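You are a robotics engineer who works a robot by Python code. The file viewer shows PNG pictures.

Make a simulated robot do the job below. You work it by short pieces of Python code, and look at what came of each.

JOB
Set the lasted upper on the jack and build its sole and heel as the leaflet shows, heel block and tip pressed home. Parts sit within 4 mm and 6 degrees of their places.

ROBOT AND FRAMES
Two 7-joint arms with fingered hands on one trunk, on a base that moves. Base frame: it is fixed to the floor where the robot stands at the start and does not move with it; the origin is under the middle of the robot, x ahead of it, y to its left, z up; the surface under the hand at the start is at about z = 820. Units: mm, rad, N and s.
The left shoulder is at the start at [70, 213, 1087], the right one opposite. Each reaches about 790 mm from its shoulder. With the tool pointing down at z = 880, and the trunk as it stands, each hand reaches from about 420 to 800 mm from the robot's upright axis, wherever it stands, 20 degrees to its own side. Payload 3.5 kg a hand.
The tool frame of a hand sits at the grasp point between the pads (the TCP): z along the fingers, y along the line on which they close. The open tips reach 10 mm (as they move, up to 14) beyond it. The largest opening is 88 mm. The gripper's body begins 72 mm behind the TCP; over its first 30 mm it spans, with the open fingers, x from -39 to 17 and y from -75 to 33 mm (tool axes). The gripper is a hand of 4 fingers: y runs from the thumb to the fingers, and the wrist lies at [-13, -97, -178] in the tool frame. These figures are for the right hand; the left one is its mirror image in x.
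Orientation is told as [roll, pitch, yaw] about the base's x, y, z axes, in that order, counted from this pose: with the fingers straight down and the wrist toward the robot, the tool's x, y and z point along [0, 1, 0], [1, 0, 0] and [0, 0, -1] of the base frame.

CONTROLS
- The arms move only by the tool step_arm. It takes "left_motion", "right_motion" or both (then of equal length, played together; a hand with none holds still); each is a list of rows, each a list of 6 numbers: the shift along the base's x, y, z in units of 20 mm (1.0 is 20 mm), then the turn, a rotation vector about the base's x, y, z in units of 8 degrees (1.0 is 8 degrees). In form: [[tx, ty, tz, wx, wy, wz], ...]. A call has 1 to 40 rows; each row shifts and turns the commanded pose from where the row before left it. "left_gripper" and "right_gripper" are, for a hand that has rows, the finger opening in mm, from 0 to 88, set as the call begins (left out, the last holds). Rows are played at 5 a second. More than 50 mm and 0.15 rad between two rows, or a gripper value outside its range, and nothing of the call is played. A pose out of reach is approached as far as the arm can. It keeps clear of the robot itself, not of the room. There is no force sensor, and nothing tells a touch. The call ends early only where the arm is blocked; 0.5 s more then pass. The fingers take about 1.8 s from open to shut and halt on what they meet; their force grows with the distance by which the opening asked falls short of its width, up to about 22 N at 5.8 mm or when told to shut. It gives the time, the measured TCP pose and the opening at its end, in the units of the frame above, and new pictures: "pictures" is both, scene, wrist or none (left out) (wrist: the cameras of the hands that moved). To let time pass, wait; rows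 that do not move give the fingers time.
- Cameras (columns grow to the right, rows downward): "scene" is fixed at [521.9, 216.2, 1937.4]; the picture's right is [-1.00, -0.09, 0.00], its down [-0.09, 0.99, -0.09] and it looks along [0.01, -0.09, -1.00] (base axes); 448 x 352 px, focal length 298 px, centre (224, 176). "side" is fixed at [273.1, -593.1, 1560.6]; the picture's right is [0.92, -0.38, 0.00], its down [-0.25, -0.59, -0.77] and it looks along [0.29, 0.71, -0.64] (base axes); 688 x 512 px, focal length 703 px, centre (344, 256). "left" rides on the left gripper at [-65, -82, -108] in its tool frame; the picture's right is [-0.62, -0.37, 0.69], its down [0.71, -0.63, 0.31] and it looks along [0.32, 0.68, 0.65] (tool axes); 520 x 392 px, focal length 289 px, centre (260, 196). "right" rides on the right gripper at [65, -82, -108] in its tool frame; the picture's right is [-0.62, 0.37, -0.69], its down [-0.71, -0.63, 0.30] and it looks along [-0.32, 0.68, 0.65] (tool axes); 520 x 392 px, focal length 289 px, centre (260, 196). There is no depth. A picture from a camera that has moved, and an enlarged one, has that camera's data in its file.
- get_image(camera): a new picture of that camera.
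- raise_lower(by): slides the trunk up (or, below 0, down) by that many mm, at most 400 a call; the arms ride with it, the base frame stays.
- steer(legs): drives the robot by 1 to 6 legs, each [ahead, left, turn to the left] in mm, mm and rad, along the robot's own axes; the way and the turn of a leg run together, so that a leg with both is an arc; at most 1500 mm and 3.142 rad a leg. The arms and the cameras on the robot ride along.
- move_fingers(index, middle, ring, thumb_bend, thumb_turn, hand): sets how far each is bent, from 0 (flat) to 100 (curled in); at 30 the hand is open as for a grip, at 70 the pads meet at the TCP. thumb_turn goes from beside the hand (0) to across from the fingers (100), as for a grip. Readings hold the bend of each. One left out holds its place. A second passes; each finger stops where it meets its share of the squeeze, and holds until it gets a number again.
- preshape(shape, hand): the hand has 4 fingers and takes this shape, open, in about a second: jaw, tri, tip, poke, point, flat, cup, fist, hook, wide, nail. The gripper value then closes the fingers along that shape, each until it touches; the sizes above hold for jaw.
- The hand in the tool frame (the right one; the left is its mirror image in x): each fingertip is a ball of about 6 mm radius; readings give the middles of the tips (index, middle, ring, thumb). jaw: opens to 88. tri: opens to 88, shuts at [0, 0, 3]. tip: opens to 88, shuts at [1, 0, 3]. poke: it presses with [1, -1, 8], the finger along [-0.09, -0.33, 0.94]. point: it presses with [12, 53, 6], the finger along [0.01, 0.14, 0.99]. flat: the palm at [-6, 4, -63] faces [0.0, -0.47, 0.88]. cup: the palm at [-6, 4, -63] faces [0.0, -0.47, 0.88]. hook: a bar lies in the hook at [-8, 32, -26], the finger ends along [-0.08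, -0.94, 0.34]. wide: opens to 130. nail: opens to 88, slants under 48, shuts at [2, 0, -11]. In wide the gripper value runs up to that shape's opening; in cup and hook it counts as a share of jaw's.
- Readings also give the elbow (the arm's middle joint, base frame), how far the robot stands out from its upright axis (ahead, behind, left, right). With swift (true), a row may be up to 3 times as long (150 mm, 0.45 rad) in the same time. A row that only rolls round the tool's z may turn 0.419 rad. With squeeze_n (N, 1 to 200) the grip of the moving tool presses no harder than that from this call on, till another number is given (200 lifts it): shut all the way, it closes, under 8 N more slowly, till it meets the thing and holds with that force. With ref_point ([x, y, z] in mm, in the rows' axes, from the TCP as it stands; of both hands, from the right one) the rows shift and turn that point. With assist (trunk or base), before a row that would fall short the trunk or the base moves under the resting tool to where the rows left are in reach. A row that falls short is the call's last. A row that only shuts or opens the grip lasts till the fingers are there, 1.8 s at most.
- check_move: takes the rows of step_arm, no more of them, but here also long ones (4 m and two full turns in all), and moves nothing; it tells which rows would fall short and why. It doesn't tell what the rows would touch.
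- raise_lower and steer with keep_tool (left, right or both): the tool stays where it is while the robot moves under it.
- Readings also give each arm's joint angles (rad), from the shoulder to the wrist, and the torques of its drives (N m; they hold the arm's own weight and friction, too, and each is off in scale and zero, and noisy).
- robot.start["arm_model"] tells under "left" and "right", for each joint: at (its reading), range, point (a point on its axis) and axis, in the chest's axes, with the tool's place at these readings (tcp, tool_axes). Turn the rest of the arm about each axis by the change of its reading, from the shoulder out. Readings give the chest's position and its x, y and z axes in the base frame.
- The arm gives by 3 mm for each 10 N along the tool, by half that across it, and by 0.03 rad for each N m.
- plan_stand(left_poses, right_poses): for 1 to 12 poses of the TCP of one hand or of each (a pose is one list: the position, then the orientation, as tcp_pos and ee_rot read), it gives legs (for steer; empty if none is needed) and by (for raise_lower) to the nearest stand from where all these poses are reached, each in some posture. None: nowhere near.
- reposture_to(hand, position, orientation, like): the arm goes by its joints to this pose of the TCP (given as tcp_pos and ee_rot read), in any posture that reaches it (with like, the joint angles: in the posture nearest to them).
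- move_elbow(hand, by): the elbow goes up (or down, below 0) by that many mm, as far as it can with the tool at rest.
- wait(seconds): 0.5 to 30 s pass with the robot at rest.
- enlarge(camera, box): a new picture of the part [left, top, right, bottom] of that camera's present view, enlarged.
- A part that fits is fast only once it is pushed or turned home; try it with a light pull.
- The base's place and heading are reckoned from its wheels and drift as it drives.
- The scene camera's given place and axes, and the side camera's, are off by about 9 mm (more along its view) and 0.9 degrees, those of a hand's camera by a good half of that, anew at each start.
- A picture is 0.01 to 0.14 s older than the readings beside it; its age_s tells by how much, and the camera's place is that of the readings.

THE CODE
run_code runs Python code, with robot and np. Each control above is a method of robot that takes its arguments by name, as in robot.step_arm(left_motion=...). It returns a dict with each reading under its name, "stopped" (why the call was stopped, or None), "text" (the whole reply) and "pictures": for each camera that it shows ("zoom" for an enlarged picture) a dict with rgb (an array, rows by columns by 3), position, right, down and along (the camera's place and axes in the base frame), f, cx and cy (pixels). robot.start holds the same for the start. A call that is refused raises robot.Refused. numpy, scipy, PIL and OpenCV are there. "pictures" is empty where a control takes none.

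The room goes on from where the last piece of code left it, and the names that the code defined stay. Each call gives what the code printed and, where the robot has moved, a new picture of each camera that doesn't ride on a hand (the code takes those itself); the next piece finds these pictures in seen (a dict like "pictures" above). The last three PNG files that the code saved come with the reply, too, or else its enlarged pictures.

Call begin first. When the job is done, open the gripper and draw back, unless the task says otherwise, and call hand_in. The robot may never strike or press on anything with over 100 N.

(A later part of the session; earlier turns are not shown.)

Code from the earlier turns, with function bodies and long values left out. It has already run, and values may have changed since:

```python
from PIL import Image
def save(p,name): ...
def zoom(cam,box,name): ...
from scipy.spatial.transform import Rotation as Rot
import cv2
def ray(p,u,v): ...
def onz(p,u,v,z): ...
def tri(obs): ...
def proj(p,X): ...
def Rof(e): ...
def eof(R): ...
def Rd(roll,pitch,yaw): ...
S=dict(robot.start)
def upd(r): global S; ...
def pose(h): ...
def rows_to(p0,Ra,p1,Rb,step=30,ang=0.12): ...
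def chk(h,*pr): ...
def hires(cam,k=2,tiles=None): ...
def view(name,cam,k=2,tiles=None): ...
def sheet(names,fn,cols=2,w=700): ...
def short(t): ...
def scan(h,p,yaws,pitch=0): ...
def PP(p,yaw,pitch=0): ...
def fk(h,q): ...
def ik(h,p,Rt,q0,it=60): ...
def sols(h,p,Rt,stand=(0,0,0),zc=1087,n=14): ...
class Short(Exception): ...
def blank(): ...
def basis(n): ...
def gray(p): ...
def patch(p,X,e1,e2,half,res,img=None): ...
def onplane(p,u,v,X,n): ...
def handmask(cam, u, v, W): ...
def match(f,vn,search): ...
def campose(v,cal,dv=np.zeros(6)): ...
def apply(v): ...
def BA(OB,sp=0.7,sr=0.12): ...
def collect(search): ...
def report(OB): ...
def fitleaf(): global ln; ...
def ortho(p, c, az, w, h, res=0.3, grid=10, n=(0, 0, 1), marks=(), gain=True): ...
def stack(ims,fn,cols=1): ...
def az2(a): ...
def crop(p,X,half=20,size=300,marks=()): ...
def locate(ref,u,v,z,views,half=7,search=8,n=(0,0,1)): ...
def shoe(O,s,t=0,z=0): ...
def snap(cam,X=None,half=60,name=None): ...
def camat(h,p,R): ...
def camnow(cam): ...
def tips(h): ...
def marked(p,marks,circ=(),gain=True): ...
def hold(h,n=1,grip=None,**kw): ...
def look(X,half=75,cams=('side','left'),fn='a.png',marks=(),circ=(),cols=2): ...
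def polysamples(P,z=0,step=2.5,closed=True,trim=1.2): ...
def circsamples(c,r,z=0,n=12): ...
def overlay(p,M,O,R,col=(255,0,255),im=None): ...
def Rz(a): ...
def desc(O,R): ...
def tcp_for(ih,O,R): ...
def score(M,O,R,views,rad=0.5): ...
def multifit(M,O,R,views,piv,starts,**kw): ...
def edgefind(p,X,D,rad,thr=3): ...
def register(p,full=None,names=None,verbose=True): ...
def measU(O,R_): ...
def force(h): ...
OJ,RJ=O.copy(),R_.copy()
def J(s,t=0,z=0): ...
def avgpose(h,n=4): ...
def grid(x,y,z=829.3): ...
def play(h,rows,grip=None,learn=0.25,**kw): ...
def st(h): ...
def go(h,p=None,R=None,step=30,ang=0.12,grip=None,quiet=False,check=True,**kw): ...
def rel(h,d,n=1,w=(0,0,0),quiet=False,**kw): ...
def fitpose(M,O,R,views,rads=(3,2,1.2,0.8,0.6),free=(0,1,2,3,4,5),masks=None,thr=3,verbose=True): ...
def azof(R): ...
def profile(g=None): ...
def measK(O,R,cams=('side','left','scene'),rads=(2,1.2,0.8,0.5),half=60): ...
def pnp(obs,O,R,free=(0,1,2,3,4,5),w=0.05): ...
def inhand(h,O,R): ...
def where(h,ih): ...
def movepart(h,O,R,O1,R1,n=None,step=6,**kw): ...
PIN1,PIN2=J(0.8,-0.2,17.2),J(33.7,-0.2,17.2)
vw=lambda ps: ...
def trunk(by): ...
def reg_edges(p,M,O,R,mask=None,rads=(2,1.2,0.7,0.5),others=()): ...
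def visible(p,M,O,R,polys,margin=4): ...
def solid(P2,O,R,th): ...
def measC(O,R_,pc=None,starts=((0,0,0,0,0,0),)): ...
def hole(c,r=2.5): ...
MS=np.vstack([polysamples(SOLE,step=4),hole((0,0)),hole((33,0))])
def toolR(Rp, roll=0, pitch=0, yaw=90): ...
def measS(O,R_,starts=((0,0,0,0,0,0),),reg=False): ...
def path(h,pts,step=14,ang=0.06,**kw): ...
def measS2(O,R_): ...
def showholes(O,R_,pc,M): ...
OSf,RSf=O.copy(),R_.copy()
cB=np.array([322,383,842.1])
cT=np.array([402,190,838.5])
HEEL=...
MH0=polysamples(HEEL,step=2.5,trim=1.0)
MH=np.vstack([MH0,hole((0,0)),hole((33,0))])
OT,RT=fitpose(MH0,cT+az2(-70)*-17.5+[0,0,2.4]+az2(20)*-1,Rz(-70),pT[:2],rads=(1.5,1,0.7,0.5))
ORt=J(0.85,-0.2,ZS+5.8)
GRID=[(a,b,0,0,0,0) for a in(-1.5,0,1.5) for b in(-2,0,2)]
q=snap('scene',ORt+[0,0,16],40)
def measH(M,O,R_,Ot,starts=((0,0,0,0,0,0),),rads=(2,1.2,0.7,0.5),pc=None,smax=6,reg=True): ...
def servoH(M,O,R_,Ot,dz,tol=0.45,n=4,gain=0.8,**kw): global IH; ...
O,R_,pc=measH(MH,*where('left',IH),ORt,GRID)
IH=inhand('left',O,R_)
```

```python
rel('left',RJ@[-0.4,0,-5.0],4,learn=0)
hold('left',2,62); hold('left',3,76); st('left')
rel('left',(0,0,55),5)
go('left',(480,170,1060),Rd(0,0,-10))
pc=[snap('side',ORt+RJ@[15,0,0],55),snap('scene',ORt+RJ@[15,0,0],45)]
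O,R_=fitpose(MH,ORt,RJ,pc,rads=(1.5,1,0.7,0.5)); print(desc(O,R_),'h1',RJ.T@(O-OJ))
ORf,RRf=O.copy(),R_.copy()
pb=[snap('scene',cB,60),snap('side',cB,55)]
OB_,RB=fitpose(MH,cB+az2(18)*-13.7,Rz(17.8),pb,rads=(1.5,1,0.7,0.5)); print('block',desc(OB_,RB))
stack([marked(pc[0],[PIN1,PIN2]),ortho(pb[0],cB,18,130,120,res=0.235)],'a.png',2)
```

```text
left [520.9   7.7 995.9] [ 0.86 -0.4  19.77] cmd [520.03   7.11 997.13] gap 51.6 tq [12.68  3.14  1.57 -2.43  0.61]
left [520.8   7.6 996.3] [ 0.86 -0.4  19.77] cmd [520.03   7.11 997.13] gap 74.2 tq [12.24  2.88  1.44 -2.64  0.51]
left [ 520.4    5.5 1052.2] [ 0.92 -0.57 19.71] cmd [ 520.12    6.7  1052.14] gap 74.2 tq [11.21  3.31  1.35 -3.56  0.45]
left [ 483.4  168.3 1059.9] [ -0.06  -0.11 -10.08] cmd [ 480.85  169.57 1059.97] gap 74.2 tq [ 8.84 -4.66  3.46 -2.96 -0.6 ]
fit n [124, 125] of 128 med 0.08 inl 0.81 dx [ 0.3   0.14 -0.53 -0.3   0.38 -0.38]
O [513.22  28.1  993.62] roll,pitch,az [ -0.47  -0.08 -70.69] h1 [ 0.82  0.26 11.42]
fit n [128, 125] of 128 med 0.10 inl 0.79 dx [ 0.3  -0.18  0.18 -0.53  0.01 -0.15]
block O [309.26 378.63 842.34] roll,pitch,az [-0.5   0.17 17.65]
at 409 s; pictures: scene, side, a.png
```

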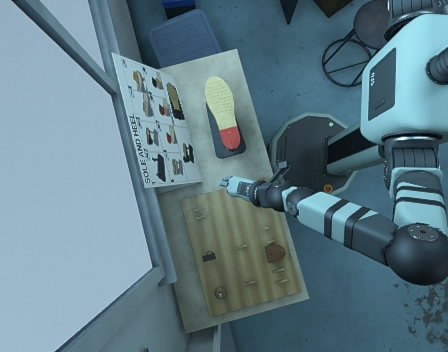

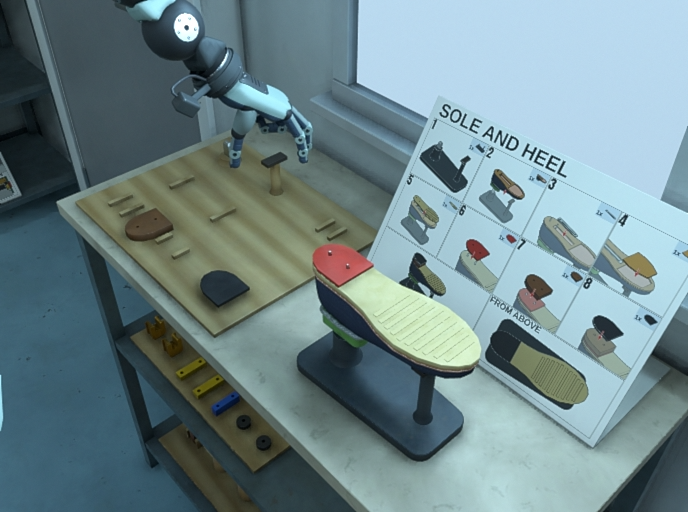

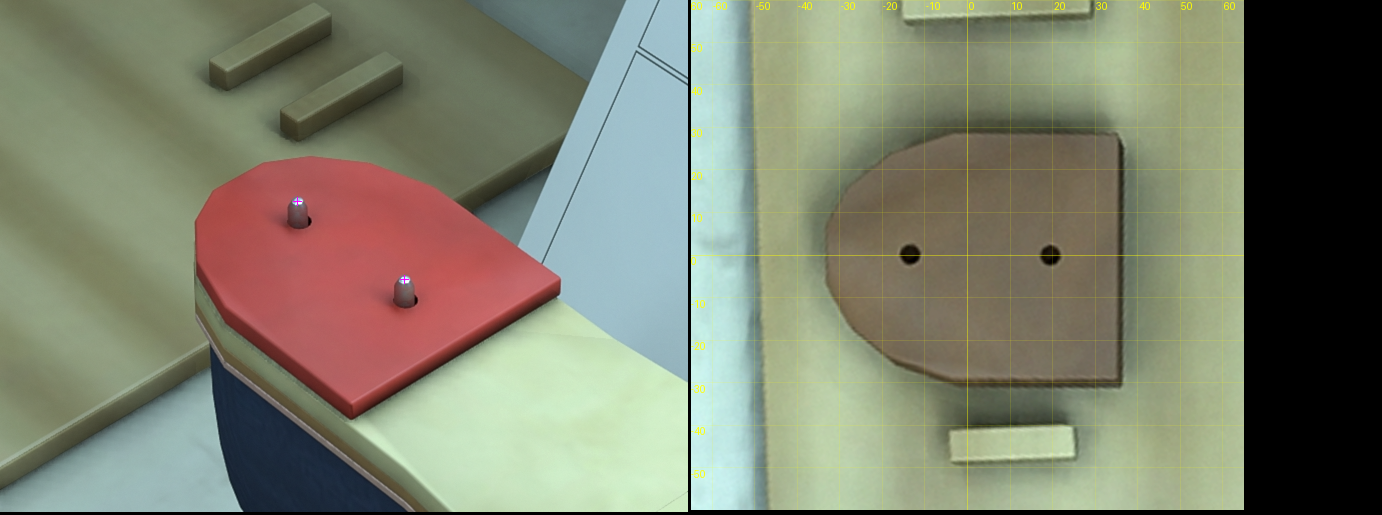

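```python
RB=Rz(azof(RB)); Rg=Rd(0,-0.7,azof(RB)); pg=OB_+RB@[14.4,0,0]; pg[2]=842.3-6+3.7
OBt=J(0.85,-0.2,11.4+15)
ih=(Rg.T@(OB_-pg),Rg.T@RB); pt,Rt=tcp_for(ih,OBt,RJ)
print(pg,short(chk('left',((400,330,1000),Rd(0,0,5)),(pg+[0,0,60],Rg),(pg,Rg),(pg+[0,0,60],Rg),((420,300,1030),Rd(0,0,-20)),(pt+[0,0,50],Rt),(pt,Rt))['text']))
path('left',[((400,330,1000),Rd(0,0,5)),(pg+[0,0,50],Rg)],step=30,ang=0.12,grip=86)
go('left',pg+[0,0,22],Rg,step=12); go('left',pg+[0,0,12],Rg,step=8); go('left',pg,Rg,step=5)
T=tips('left')
ps=look(pg,55,cams=('side','left'),circ=T[[0,1,3]])
```

```text
[322.98 383.   840.  ] ok
left [323.9 383.1 889.3] [-0.11 -0.8  17.65] cmd [323.21 383.03 889.83] gap 80.3 tq [ 5.57 -9.56  1.09 -0.2  -0.73]
left [322.5 383.3 861.4] [-0.11 -0.8  17.65] cmd [322.86 383.08 861.85] gap 80.3 tq [ 4.98 -9.06  0.98 -0.13 -0.86]
left [323.6 384.6 851.6] [-0.11 -0.8  17.65] cmd [323.13 383.4  851.9 ] gap 80.3 tq [ 4.41 -8.48  1.37 -0.45 -0.86]
left [323.3 385.3 840. ] [-0.11 -0.8  17.65] cmd [323.06 383.58 840.  ] gap 80.3 tq [ 4.56 -8.83  1.67 -0.18 -0.78]
at 416 s; pictures: scene, side, a.png
```

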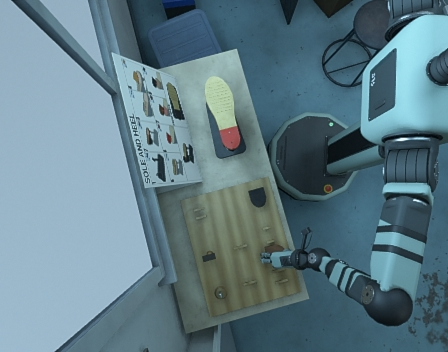

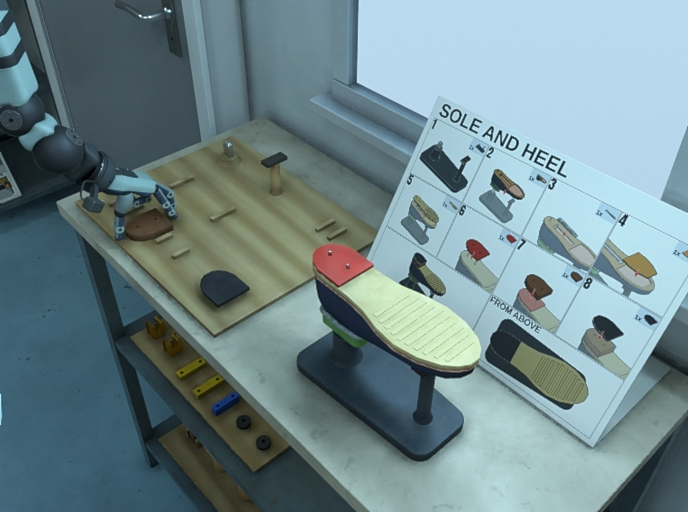

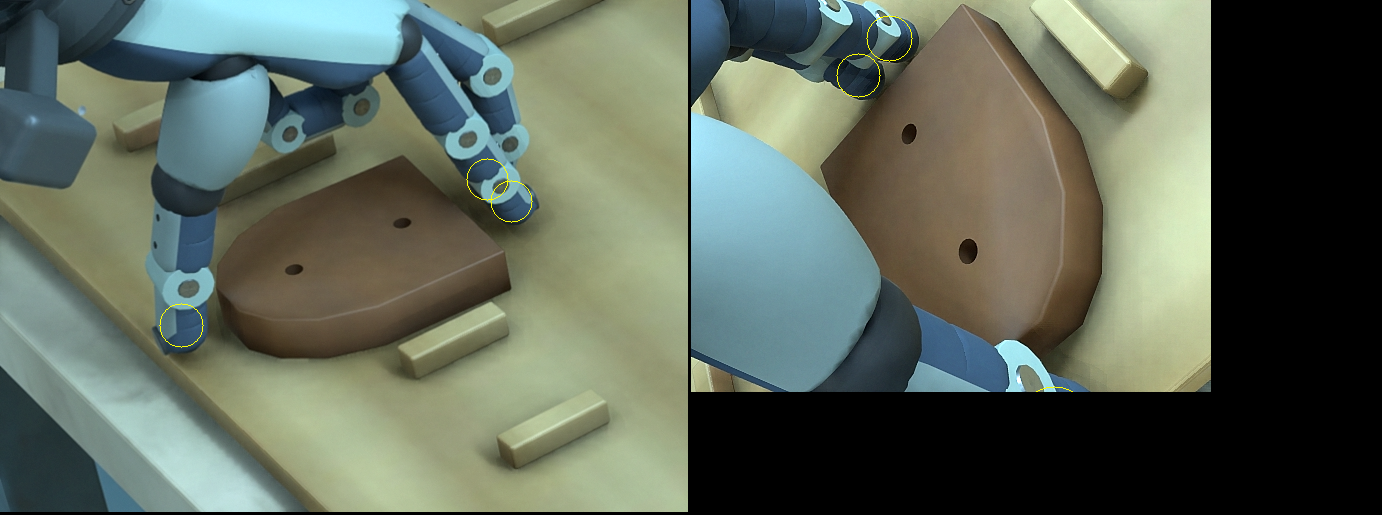

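```python
rel('left',Rg[:,0]*-0.8,2,learn=0)
hold('left',2,74); hold('left',4,0,squeeze_n=14); st('left'); print(S['left_fingertips'])
rel('left',(0,0,25),6); print(S['left_fingertips'])
pc=[snap('side',OB_+RB@[15,0,25],55),snap('left',OB_+RB@[15,0,25],60)]
O,R_=multifit(MH,OB_+[0,0,25],RB,pc,np.array([20,0,0.]),GRID,rads=(2,1.2,0.7,0.5)); print(desc(O,R_))
stack([overlay(q,MH,O,R_) for q in pc],'a.png',2)
```

```text
left [322.9 383.1 839.3] [-0.11 -0.86 17.65] cmd [323.3  382.81 840.  ] gap 80.3 tq [ 4.43 -8.7   1.59  0.04 -0.79]
left [321.7 383.2 840.2] [-0.11 -0.8  17.65] cmd [323.3  382.81 840.  ] gap 68.1 tq [ 4.69 -8.74  1.65 -0.04 -0.82]
[[-7.2, 40.0, 4.4], [6.8, 41.0, 4.3], [21.1, -2.5, -55.6], [0.2, -35.6, 3.2]]
left [323.  384.7 865.5] [-0.11 -0.8  17.65] cmd [323.23 383.28 865.12] gap 68.1 tq [ 5.35 -9.16  1.21 -0.21 -0.84]
[[-7.2, 40.0, 4.4], [6.8, 41.0, 4.3], [21.1, -2.5, -55.6], [0.2, -35.6, 3.2]]
score 222 of 256
fit n [121, 102] of 128 med 0.10 inl 0.77 dx [0.1  0.   0.01 0.03 0.01 0.06]
O [310.84 380.05 868.47] roll,pitch,az [-1.41 -0.21 17.24]
at 420 s; pictures: scene, side, a.png
```

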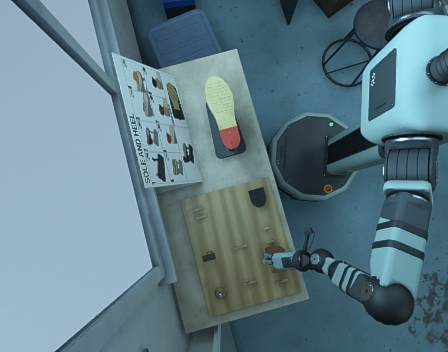

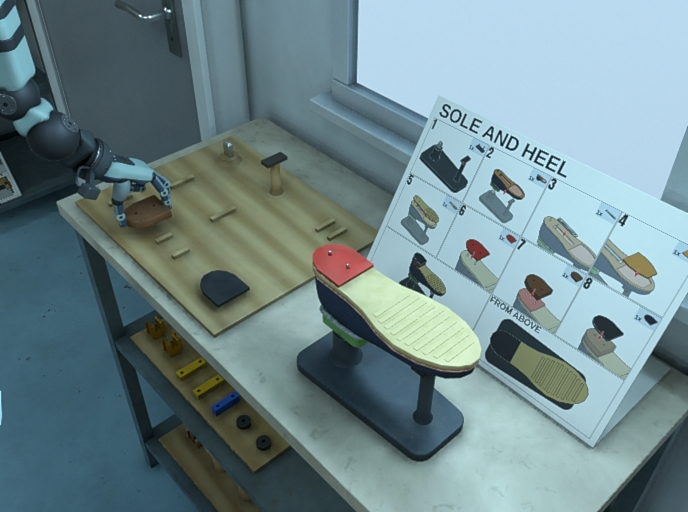

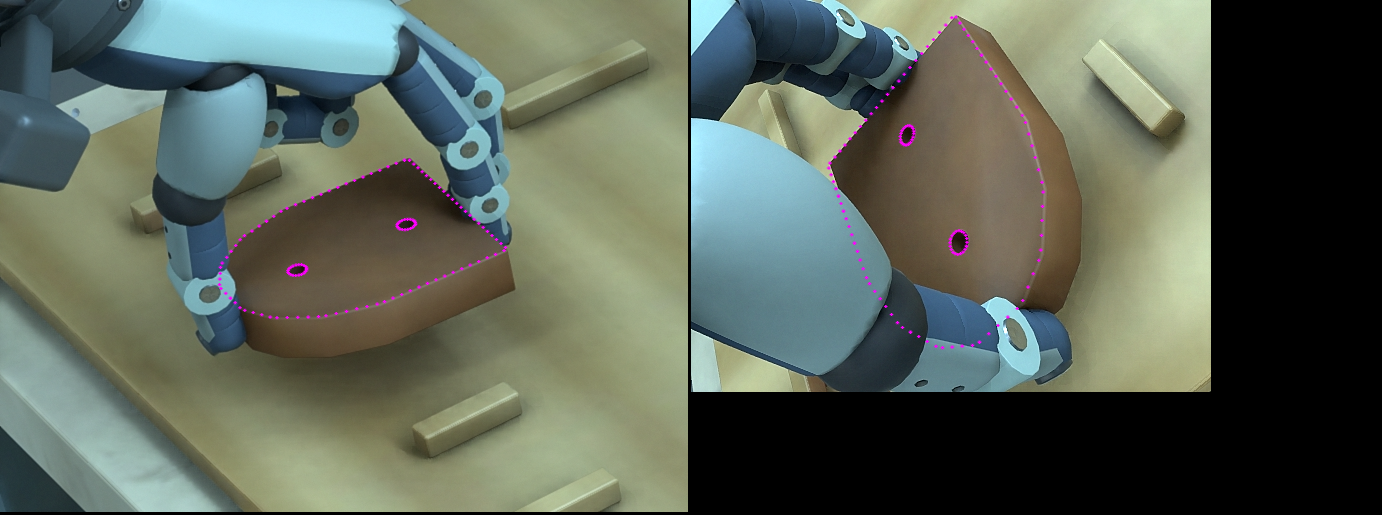

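```python
IH=inhand('left',O,R_)
pt,Rt=tcp_for(IH,OBt+[0,0,22],RJ)
path('left',[(pg+[0,0,80],Rg),((420,300,1050),Rd(0,0,-20)),(pt+[0,0,25],Rt),(pt,Rt)],step=20,ang=0.08); print(S['left_fingertips'])
def measB(M,O,R_,Ot,starts=((0,0,0,0,0,0),),rads=(2,1.2,0.7,0.5),th=15):
    c=O+R_@[15,0,0]
    pc=[snap('side',c-[0,0,8],55),snap('left',c,62)]; full=snap('left')
    m=visible(full,MS,OSf,RSf,[solid(HEEL,O,R_,th)],6)&(MS[:,0]>52)&((MS[:,1]<0)|(MS[:,0]>190))
    reg_edges(full,MS,OSf,RSf,m,others=[pc[1]])
    O,R_=multifit(M,O,R_,pc,np.array([20,0,0.]),starts,rads=rads)
    Ob=O+R_@[0,0,-th]; Tb=Ot-[0,0,th]
    print(desc(O,R_),'bottom h1',RJ.T@(Ob-Tb),'h2',RJ.T@(Ob+R_@[33,0,0]-Tb)-[33,0,0])
    up=lambda P:np.r_[P[:2],O[2]]
    ims=[overlay(q,M,O,R_,col=(0,255,0),im=marked(q,[up(PIN1),up(PIN2)])) for q in pc]+[overlay(full,MS[m],OSf,RSf)]
    H=max(i.shape[0] for i in ims)
    Image.fromarray(np.hstack([np.pad(i,((0,H-i.shape[0]),(0,3),(0,0))) for i in ims])).save('a.png')
    return O,R_,pc
O,R_,pc=measB(MH,*where('left',IH),OBt,GRID); IH=inhand('left',O,R_)
```

```text
left [ 516.    17.1 1027.3] [  1.43  -0.29 -69.9 ] cmd [ 516.49   16.05 1027.21] gap 67.6 tq [13.12  0.31  0.51 -3.25 -0.88]
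[[-7.2, 40.0, 4.4], [7.5, 41.3, 2.5], [21.1, -2.5, -55.6], [0.2, -35.6, 3.2]]
reg_edges 62 [ 0.23  0.42 -0.99  0.09  0.06  0.03] med 0.07
score 187 of 256
fit n [105, 101] of 128 med 0.12 inl 0.80 dx [-0.01 -0.01  0.01 -0.02 -0.03 -0.04]
O [ 512.78   28.22 1029.53] roll,pitch,az [  0.08  -0.16 -70.03] bottom h1 [-0.3   0.09 20.93] h2 [-0.3   0.25 21.06]
at 428 s; pictures: scene, side, a.png
```

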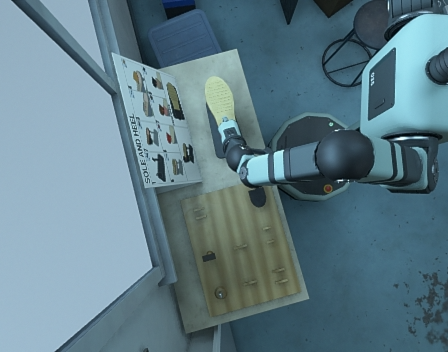

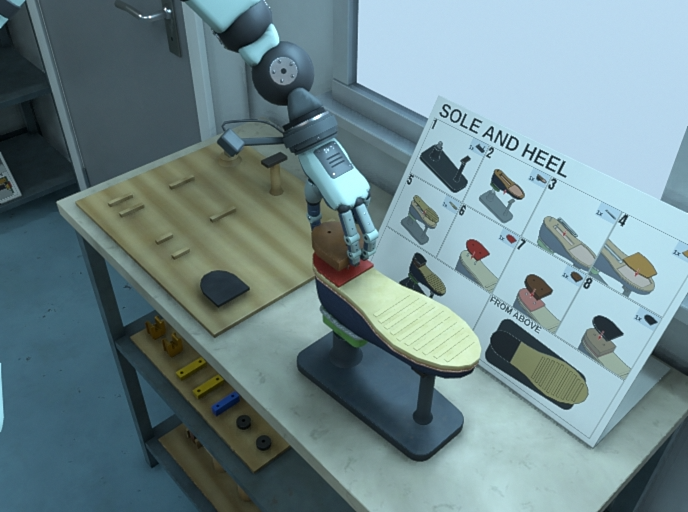

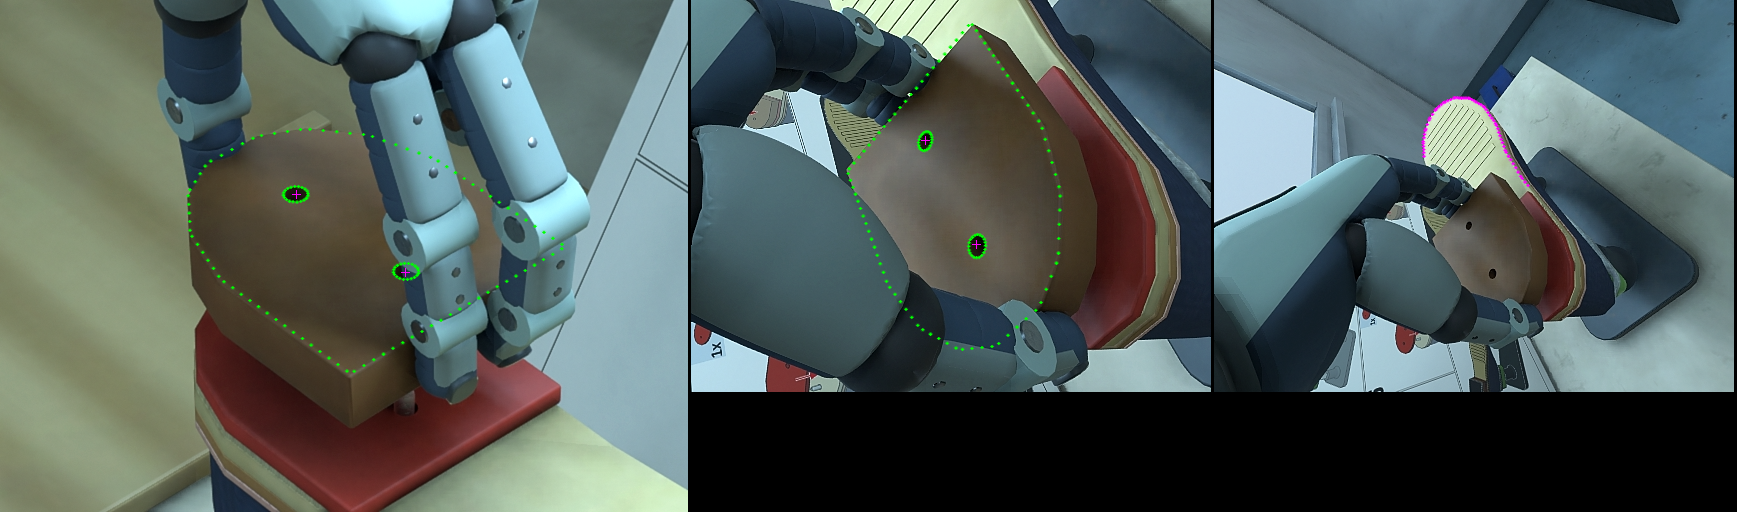

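```python
SM=[(0,0,0,0,0,0),(1,1,0,0,0,0),(-1,-1,0,0,0,0),(0,0,1.5,0,0,0),(0,0,3,0,0,0)]
movepart('left',O,R_,OBt+[0,0,8],RJ,n=6,learn=0)
O,R_,pc=measB(MH,*where('left',IH),OBt,SM); IH=inhand('left',O,R_)
e=RJ.T@(O-OBt)
if np.linalg.norm(e[:2])<1.0:
    rel('left',RJ@[-e[0]*.7,-e[1]*.7,-(e[2]-3.5)],4,learn=0)
    O,R_,pc=measB(MH,*where('left',IH),OBt,SM)
```

```text
left [ 516.2   15.9 1012.1] [  1.38  -0.17 -70.47] cmd [ 516.45   15.72 1014.23] gap 67.7 tq [13.52 -0.6   0.77 -2.87 -0.77]
reg_edges 62 [ 1.48  0.63 -0.3   0.08  0.    0.06] med 0.07
score 174 of 256
fit n [101, 99] of 128 med 0.16 inl 0.69 dx [-0.02 -0.03  0.    0.    0.1  -0.01]
O [ 513.68   27.89 1016.05] roll,pitch,az [ -0.63   0.16 -71.27] bottom h1 [0.25 0.65 7.45] h2 [0.24 0.09 7.4 ]
left [ 515.    16.1 1009.6] [  1.38  -0.23 -70.3 ] cmd [ 515.85   15.72 1010.28] gap 68.2 tq [13.44 -0.62  0.83 -2.99 -0.77]
reg_edges 60 [ 1.05  0.22 -0.29  0.06  0.03  0.02] med 0.08
score 179 of 256
fit n [105, 98] of 128 med 0.13 inl 0.79 dx [-0.02  0.01  0.   -0.05  0.05 -0.03]
O [ 511.68   27.26 1012.62] roll,pitch,az [ -0.91   0.15 -70.2 ] bottom h1 [ 0.17 -1.52  4.03] h2 [ 0.17 -1.46  3.98]
at 431 s; pictures: scene, side, a.png
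```

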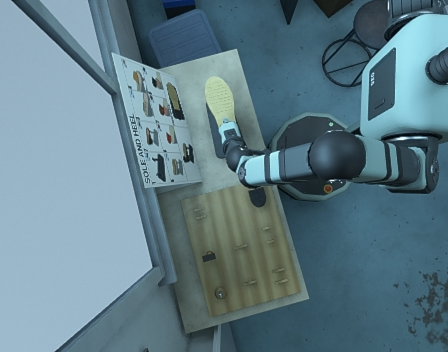

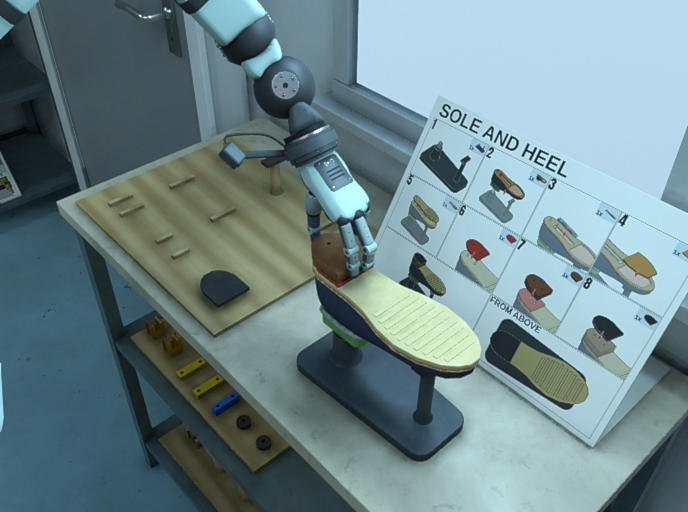

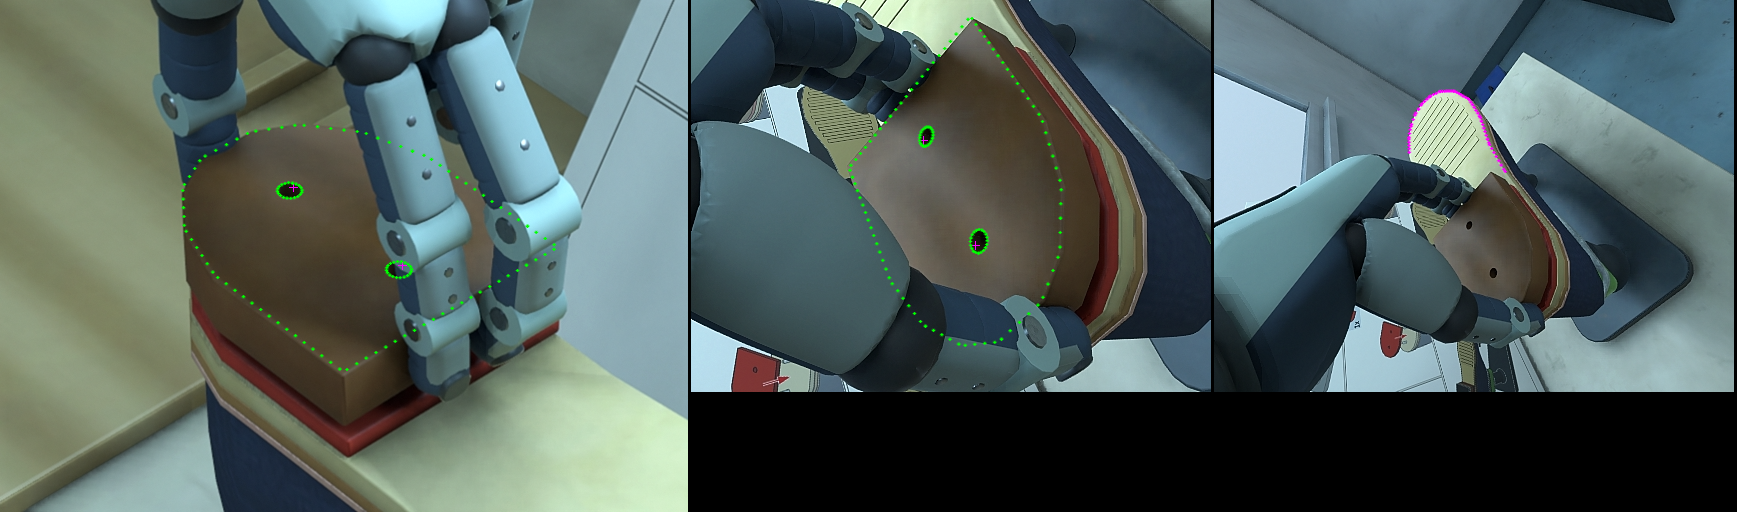

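```python
IH=inhand('left',O,R_)
rel('left',RJ@[0,1.1,-0.8],2,learn=0)
for i in range(3):
    rel('left',(0,0,-1.5),2,learn=0)
O,R_,pc=measB(MH,*where('left',IH),OBt,SM)
```

```text
left [ 515.8   16.4 1009.2] [  1.49  -0.11 -70.36] cmd [ 516.88   16.1  1009.48] gap 67.8 tq [13.43  0.34  0.69 -3.33 -0.88]
left [ 516.    15.6 1007.1] [  1.32  -0.11 -70.3 ] cmd [ 516.88   16.1  1007.98] gap 67.8 tq [13.35 -0.15  0.79 -3.2  -0.77]
left [ 515.9   16.6 1005.1] [  1.38  -0.29 -70.42] cmd [ 516.88   16.1  1006.48] gap 67.9 tq [13.85  0.48  0.28 -3.24 -0.62]
left [ 516.4   16.8 1004.7] [  1.43  -0.11 -70.3 ] cmd [ 516.88   16.1  1004.98] gap 67.9 tq [14.01  0.44 -0.14 -3.15 -0.43]
reg_edges 60 [ 1.18 -0.06  0.21  0.02  0.01 -0.01] med 0.06
score 172 of 256
fit n [101, 97] of 128 med 0.16 inl 0.73 dx [-0.   -0.01  0.01 -0.01 -0.02  0.  ]
O [ 513.23   28.33 1007.71] roll,pitch,az [ -1.97   0.29 -70.7 ] bottom h1 [-0.34  0.02 -0.88] h2 [-0.35 -0.21 -1.01]
at 433 s; pictures: scene, side, a.png
```

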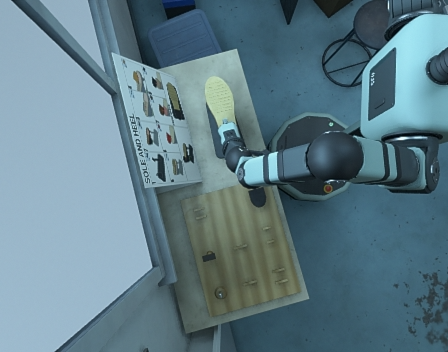

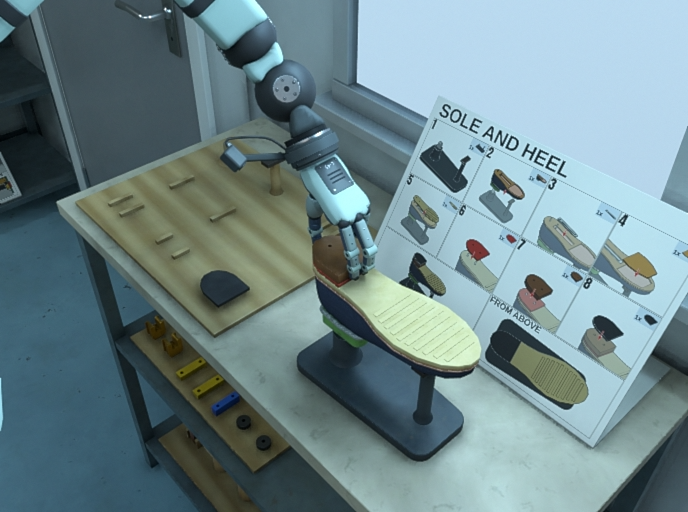

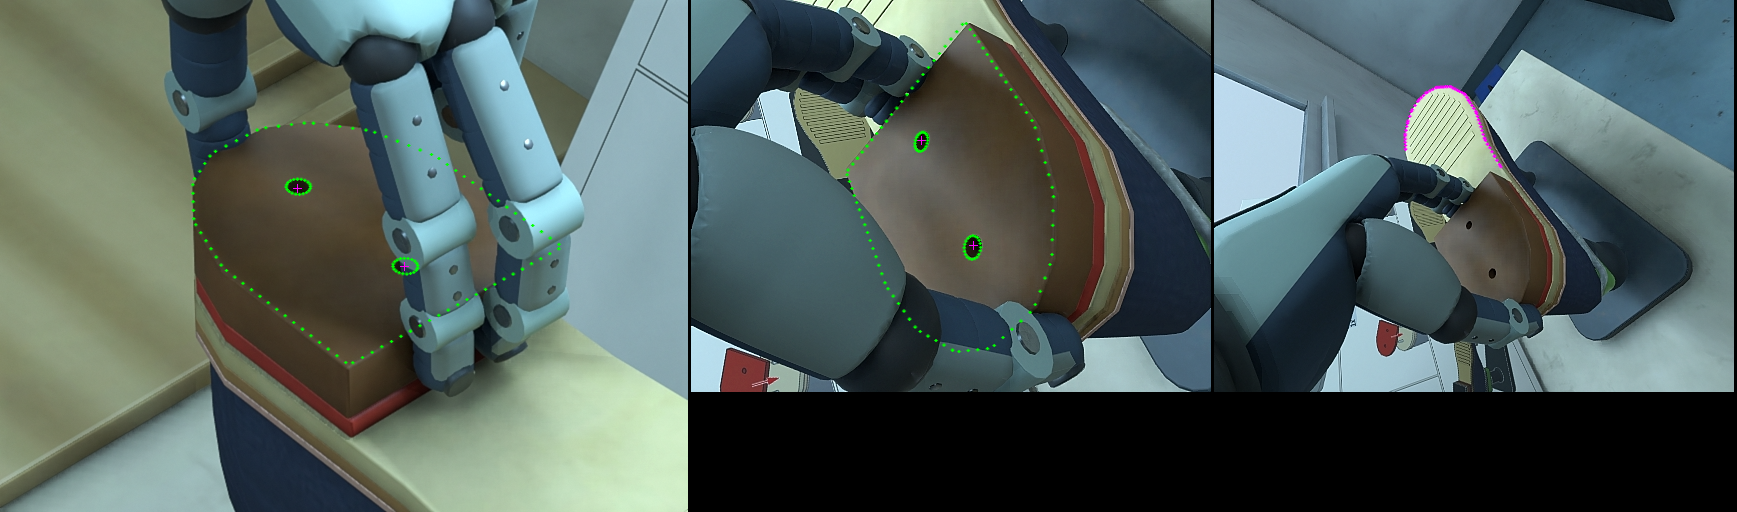

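```python
hold('left',2,74); hold('left',3,86); st('left')
rel('left',(0,0,60),5)
go('left',(490,130,1070),Rd(0,0,-40))
def stackfit(M,Ot,name,fn='a.png',half=42):
    pc=[snap('side',Ot+RJ@[15,0,-8],half),snap('scene',Ot+RJ@[15,0,0],45)]
    O,R_=fitpose(M,Ot,RJ,pc,rads=(1.5,1,0.7,0.5)); print(name,desc(O,R_),'h1',RJ.T@(O-OJ),'h2',RJ.T@(O+R_@[33,0,0]-OJ))
    im=marked(pc[0],[]); im=(255*(im/255)**0.7).astype(np.uint8)
    stack([cv2.resize(im,None,fx=1.4,fy=1.4,interpolation=cv2.INTER_CUBIC)],fn)
    return O,R_,pc
O,R_,pc0=stackfit(MH,J(0.85,-0.2,25.5),'block')
upd(robot.preshape(shape='poke',hand='left')); print(S['left_fingertips'],S['left_bend'])
```

```text
left [ 516.7   18.  1004.2] [  1.49  -0.17 -70.36] cmd [ 516.88   16.1  1004.98] gap 85.2 tq [13.89 -0.35  0.72 -2.98 -0.76]
left [ 517.    17.1 1063.6] [  1.49  -0.17 -70.36] cmd [ 516.91   16.35 1064.63] gap 85.1 tq [13.27  0.3   0.42 -3.76 -0.8 ]
left [ 490.   131.1 1070.1] [  0.06   0.17 -39.82] cmd [ 490.    130.28 1070.03] gap 84.8 tq [10.15 -2.11  0.59 -3.42 -0.76]
fit n [128, 128] of 128 med 0.11 inl 0.88 dx [ 0.11  0.58 -0.19 -0.4   0.36 -0.69]
block O [ 513.13   28.55 1007.42] roll,pitch,az [ -0.49  -0.19 -70.99] h1 [ 0.34  0.32 25.22] h2 [33.34 -0.08 25.37]
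[[-1.2, 4.3, 4.4], [7.4, -2.8, -35.4], [21.0, -6.3, -42.4], [-10.1, 0.6, -31.3]] [68.0, 90.0, 92.0, 100.0, 92.0]
at 440 s; pictures: scene, side, a.png
```

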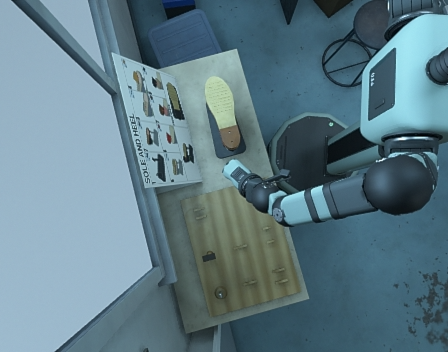

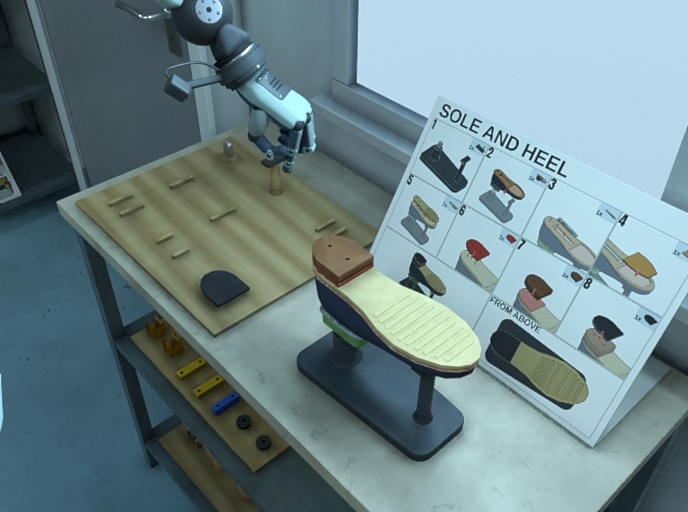

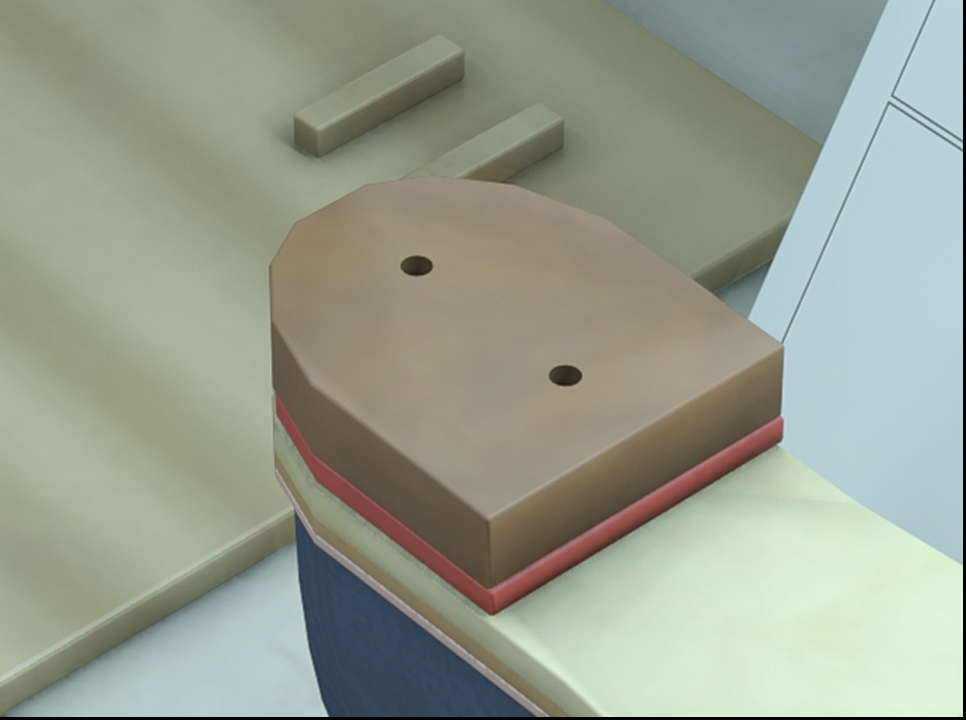

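```python
def Fext(h,t0):
    q=np.array(S[h+'_joint angles']); x,R,pts,axs=fk(h,q); Jv=np.cross(axs,x-pts)/1000
    return -np.linalg.lstsq(Jv,np.array(S[h+'_joint torques'])-t0,rcond=None)[0]
Rp=Rd(0,-17,-40); TIPC=np.array([-1.2,3.5,4.0])
def pressat(X,Fmax=30,dmax=16,approach=True):
    p=X+[0,0,6.5]-Rp@TIPC
    go('left',p+[0,0,12],Rp,step=12,quiet=True); go('left',p+[0,0,3],Rp,step=4,quiet=True)
    t0=np.array(S['left_joint torques']); d=-3
    while d<dmax:
        s=3 if d<6 else 2
        r=rel('left',(0,0,-s),2,learn=0,quiet=True); d+=s; Fz=Fext('left',t0)
        print(d,'z %.1f'%(S['left_tcp_pos'][2]-p[2]),'F',Fz,S['left_fingertips'][0],r['stopped'])
        if Fz[2]>Fmax or r['stopped']: break
    hold('left',4); im=snap('side',X+[0,0,5],55)
    rel('left',(0,0,d+12),6,learn=0,quiet=True)
    return im
go('left',J(17,0,70),Rp)
a=pressat(J(17,-0.2,25.3),Fmax=30)
stack([marked(a,[])],'a.png')
```

```text
left [ 518.1   13.  1052.2] [  0.06 -16.9  -40.05] cmd [ 518.38   12.78 1052.19] gap 0.0 tq [11.08 -0.47  1.24 -2.64 -0.96]
0 z 0.3 F [-1.07  1.35  2.38] [-2.1, 0.3, 2.4] None
3 z 0.4 F [-0.98  1.57  8.08] [-2.1, 0.3, 2.4] None
6 z -0.2 F [-1.3   1.29 13.54] [-2.1, 0.3, 2.4] None
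8 z -0.5 F [-0.81  1.17 17.19] [-1.9, 0.3, 1.9] None
10 z -0.7 F [ 0.09  0.46 17.11] [-1.9, 0.3, 1.9] None
12 z -0.2 F [-0.68  2.   23.07] [-2.0, 0.5, 3.3] None
14 z -0.2 F [-3.26  4.24 29.29] [-1.8, 0.9, 2.8] None
16 z -0.7 F [-3.4   7.01 33.7 ] [-1.8, 0.9, 2.8] None
at 452 s; pictures: scene, side, a.png
```

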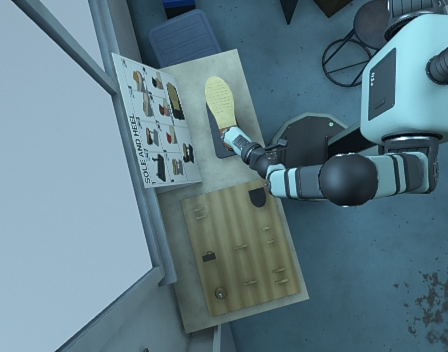

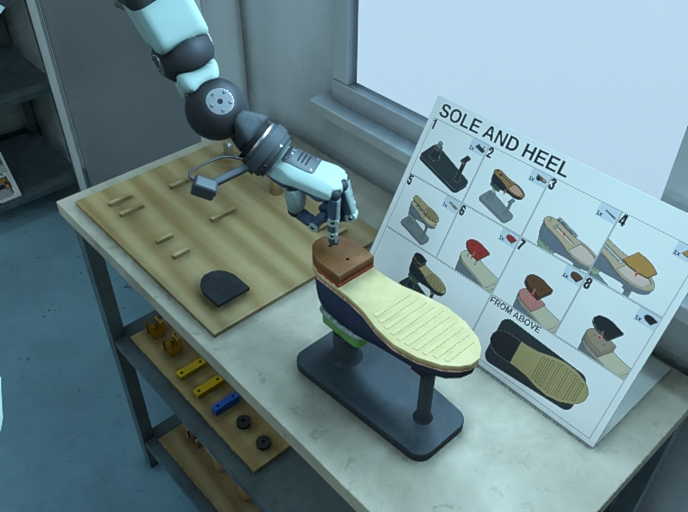

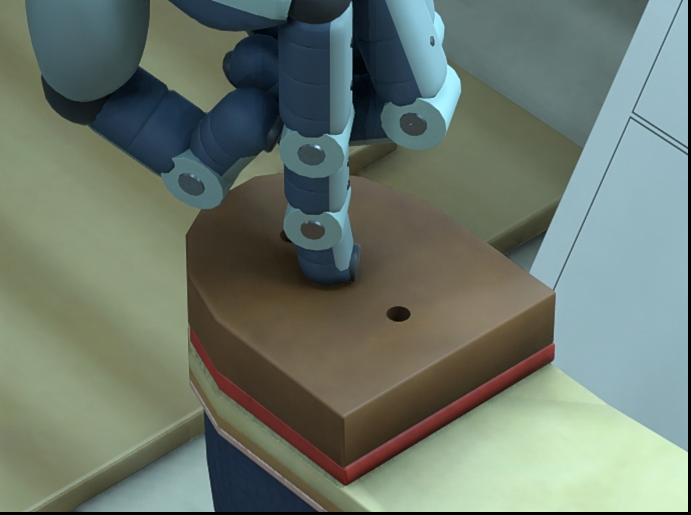

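```python
rel('left',(0,0,35),3)
upd(robot.preshape(shape='tri',hand='left'))
def pulltest(ztop,depth,lift=3.5,sq=8):
    Rg=Rd(0,-0.7,-70.3); pg=J(15.2,-0.2,ztop-depth+3.7)
    go('left',pg+[0,0,35],Rg,grip=86,quiet=True); go('left',pg+[0,0,12],Rg,step=10,quiet=True); go('left',pg,Rg,step=4)
    hold('left',2,74); hold('left',4,0,squeeze_n=sq); st('left'); t0=np.array(S['left_joint torques'])
    a=snap('side',J(20,0,10),55)
    rel('left',(0,0,lift),4,learn=0); print('F',Fext('left',t0))
    b=snap('side',J(20,0,10),55)
    rel('left',(0,0,-lift),4,learn=0)
    hold('left',2,76); hold('left',3,86)
    stack([marked(a,[J(49.4,-29,0),J(49.4,-29,11.4),J(49.4,-29,ztop)]),marked(b,[J(49.4,-29,0),J(49.4,-29,11.4),J(49.4,-29,ztop)])],'a.png',2)
pulltest(25.3,6)
```

```text
left [ 514.5   17.3 1064.4] [ -0.23 -16.79 -40.11] cmd [ 515.18   16.63 1064.03] gap 0.0 tq [11.28 -1.33  1.32 -2.53 -0.92]
left [ 517.7   15.5 1005.5] [ -0.11  -0.69 -70.42] cmd [ 517.66   14.67 1005.26] gap 78.5 tq [13.81 -0.29  1.04 -3.21 -0.75]
left [ 517.8   15.3 1005.9] [ -0.06  -0.4  -70.3 ] cmd [ 517.66   14.67 1005.26] gap 64.6 tq [14.08 -0.47  1.21 -3.21 -1.02]
left [ 516.7   15.5 1007.2] [ -0.11  -0.57 -70.42] cmd [ 517.66   14.67 1008.76] gap 64.6 tq [16.41 -0.26  1.16 -3.6  -1.38]
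F [ 1.23 -1.39 -5.88]
left [ 517.2   15.4 1007.2] [  0.    -0.63 -70.42] cmd [ 517.66   14.67 1005.26] gap 64.5 tq [13.91  0.17  1.34 -3.44 -1.02]
at 471 s; pictures: scene, side, a.png
```

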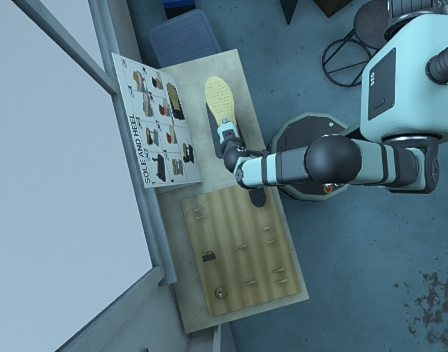

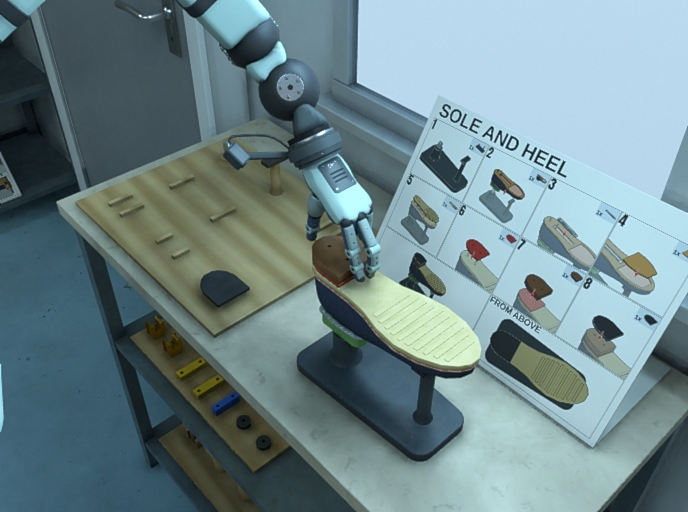

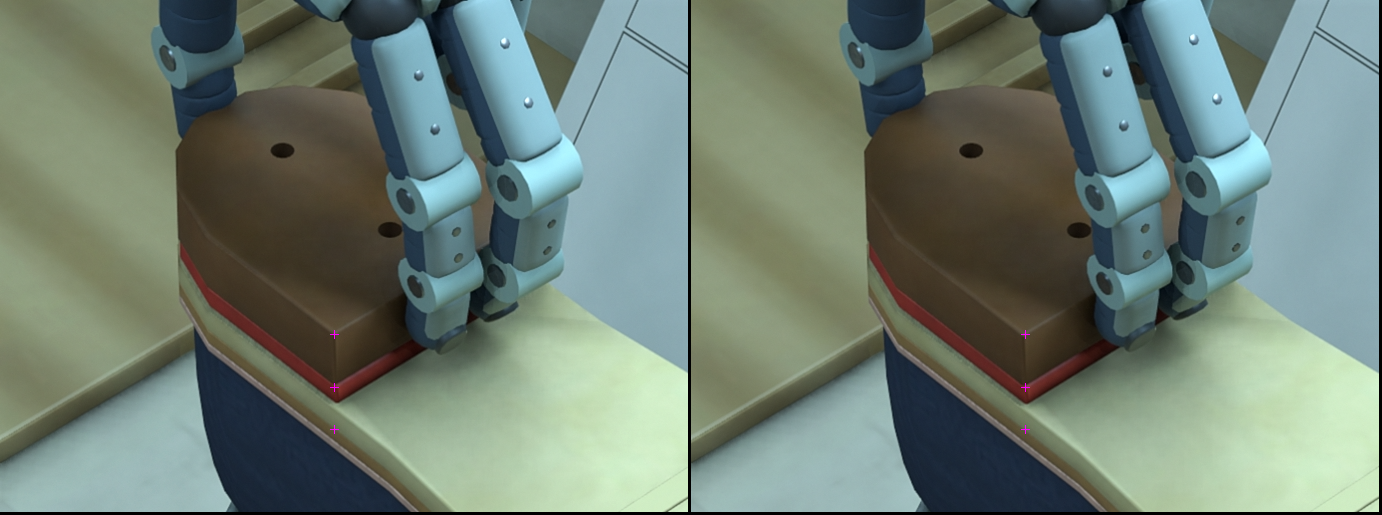

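```python
rel('left',(0,0,50),4)
go('left',(470,300,1030),Rd(0,0,-60))
pT=[snap('scene',cT,50),snap('side',cT,50)]
OT,RT=fitpose(MH0,OT,Rz(-70),pT,rads=(1.5,1,0.7,0.5)); print('tip',desc(OT,RT))
RT=Rz(azof(RT)); Rg=Rd(0,-0.7,azof(RT)); pg=OT+RT@[14.4,0,0]; pg[2]=OT[2]-2.2+4.3
print(pg,short(chk('left',(pg+[0,0,60],Rg),(pg,Rg))['text']))
im=marked(pT[1],[]); im=(255*(im/255)**0.6).astype(np.uint8)
stack([im,overlay(pT[0],MH0,OT,RT)],'a.png',2)
```

```text
left [ 517.7   15.  1054.4] [ -0.11  -0.63 -70.42] cmd [ 517.67   14.75 1055.05] gap 81.1 tq [12.73  0.13  0.76 -3.61 -0.79]
left [ 469.1  298.2 1028.3] [  0.17   0.   -59.99] cmd [ 469.78  299.55 1029.58] gap 81.1 tq [11.09 -7.46  1.11 -3.18 -0.68]
fit n [88, 88] of 88 med 0.15 inl 0.68 dx [-0.05 -0.02 -0.05  0.    0.81  0.08]
tip O [395.65 205.66 841.58] roll,pitch,az [ -0.76   0.28 -69.93]
[400.6  192.14 843.68] ok
at 475 s; pictures: scene, side, a.png
```

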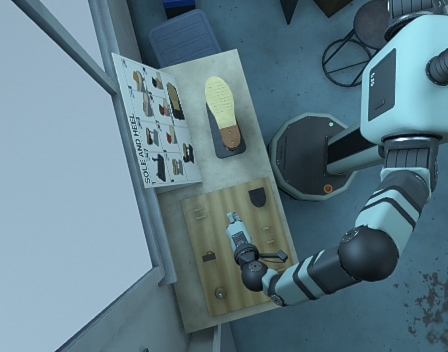

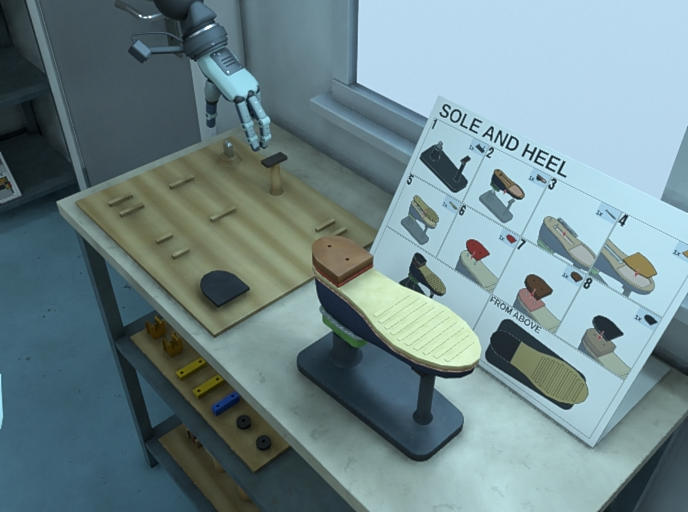

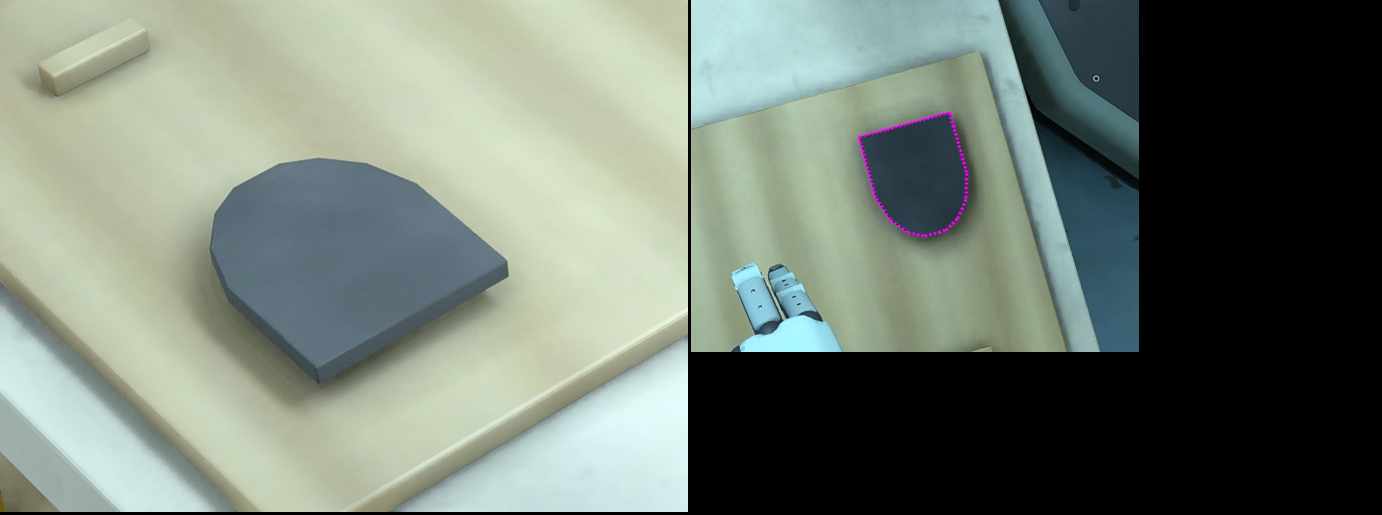

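```python
pg[2]=843.2
path('left',[((420,220,950),Rg),(pg+[0,0,40],Rg)],step=25,ang=0.1,grip=86)
go('left',pg+[0,0,20],Rg,step=10); go('left',pg+[0,0,10],Rg,step=6); go('left',pg,Rg,step=5)
T=tips('left'); a=marked(snap('side',pg,55),[],T[[0,1,3]]); b=marked(snap('left',pg,55),[],T[[0,1,3]])
stack([a,b],'a.png',2)
```

```text
left [400.7 190.8 885.8] [  0.    -0.57 -69.56] cmd [400.62 191.8  883.85] gap 81.1 tq [11.74 -2.87  0.2  -0.61 -0.81]
left [400.4 191.5 863. ] [ -0.11  -0.57 -69.56] cmd [400.55 191.98 863.15] gap 81.1 tq [11.63 -2.42  0.22 -0.84 -0.9 ]
left [400.9 191.5 854.7] [ -0.23  -1.15 -70.07] cmd [400.67 191.98 853.58] gap 81.1 tq [11.49 -2.58  0.27 -0.53 -0.84]
left [401.9 191.7 844.5] [  0.06  -0.69 -70.07] cmd [400.92 192.03 843.52] gap 81.1 tq [12.01 -1.77  0.11 -0.81 -0.88]
at 481 s; pictures: scene, side, a.png
```

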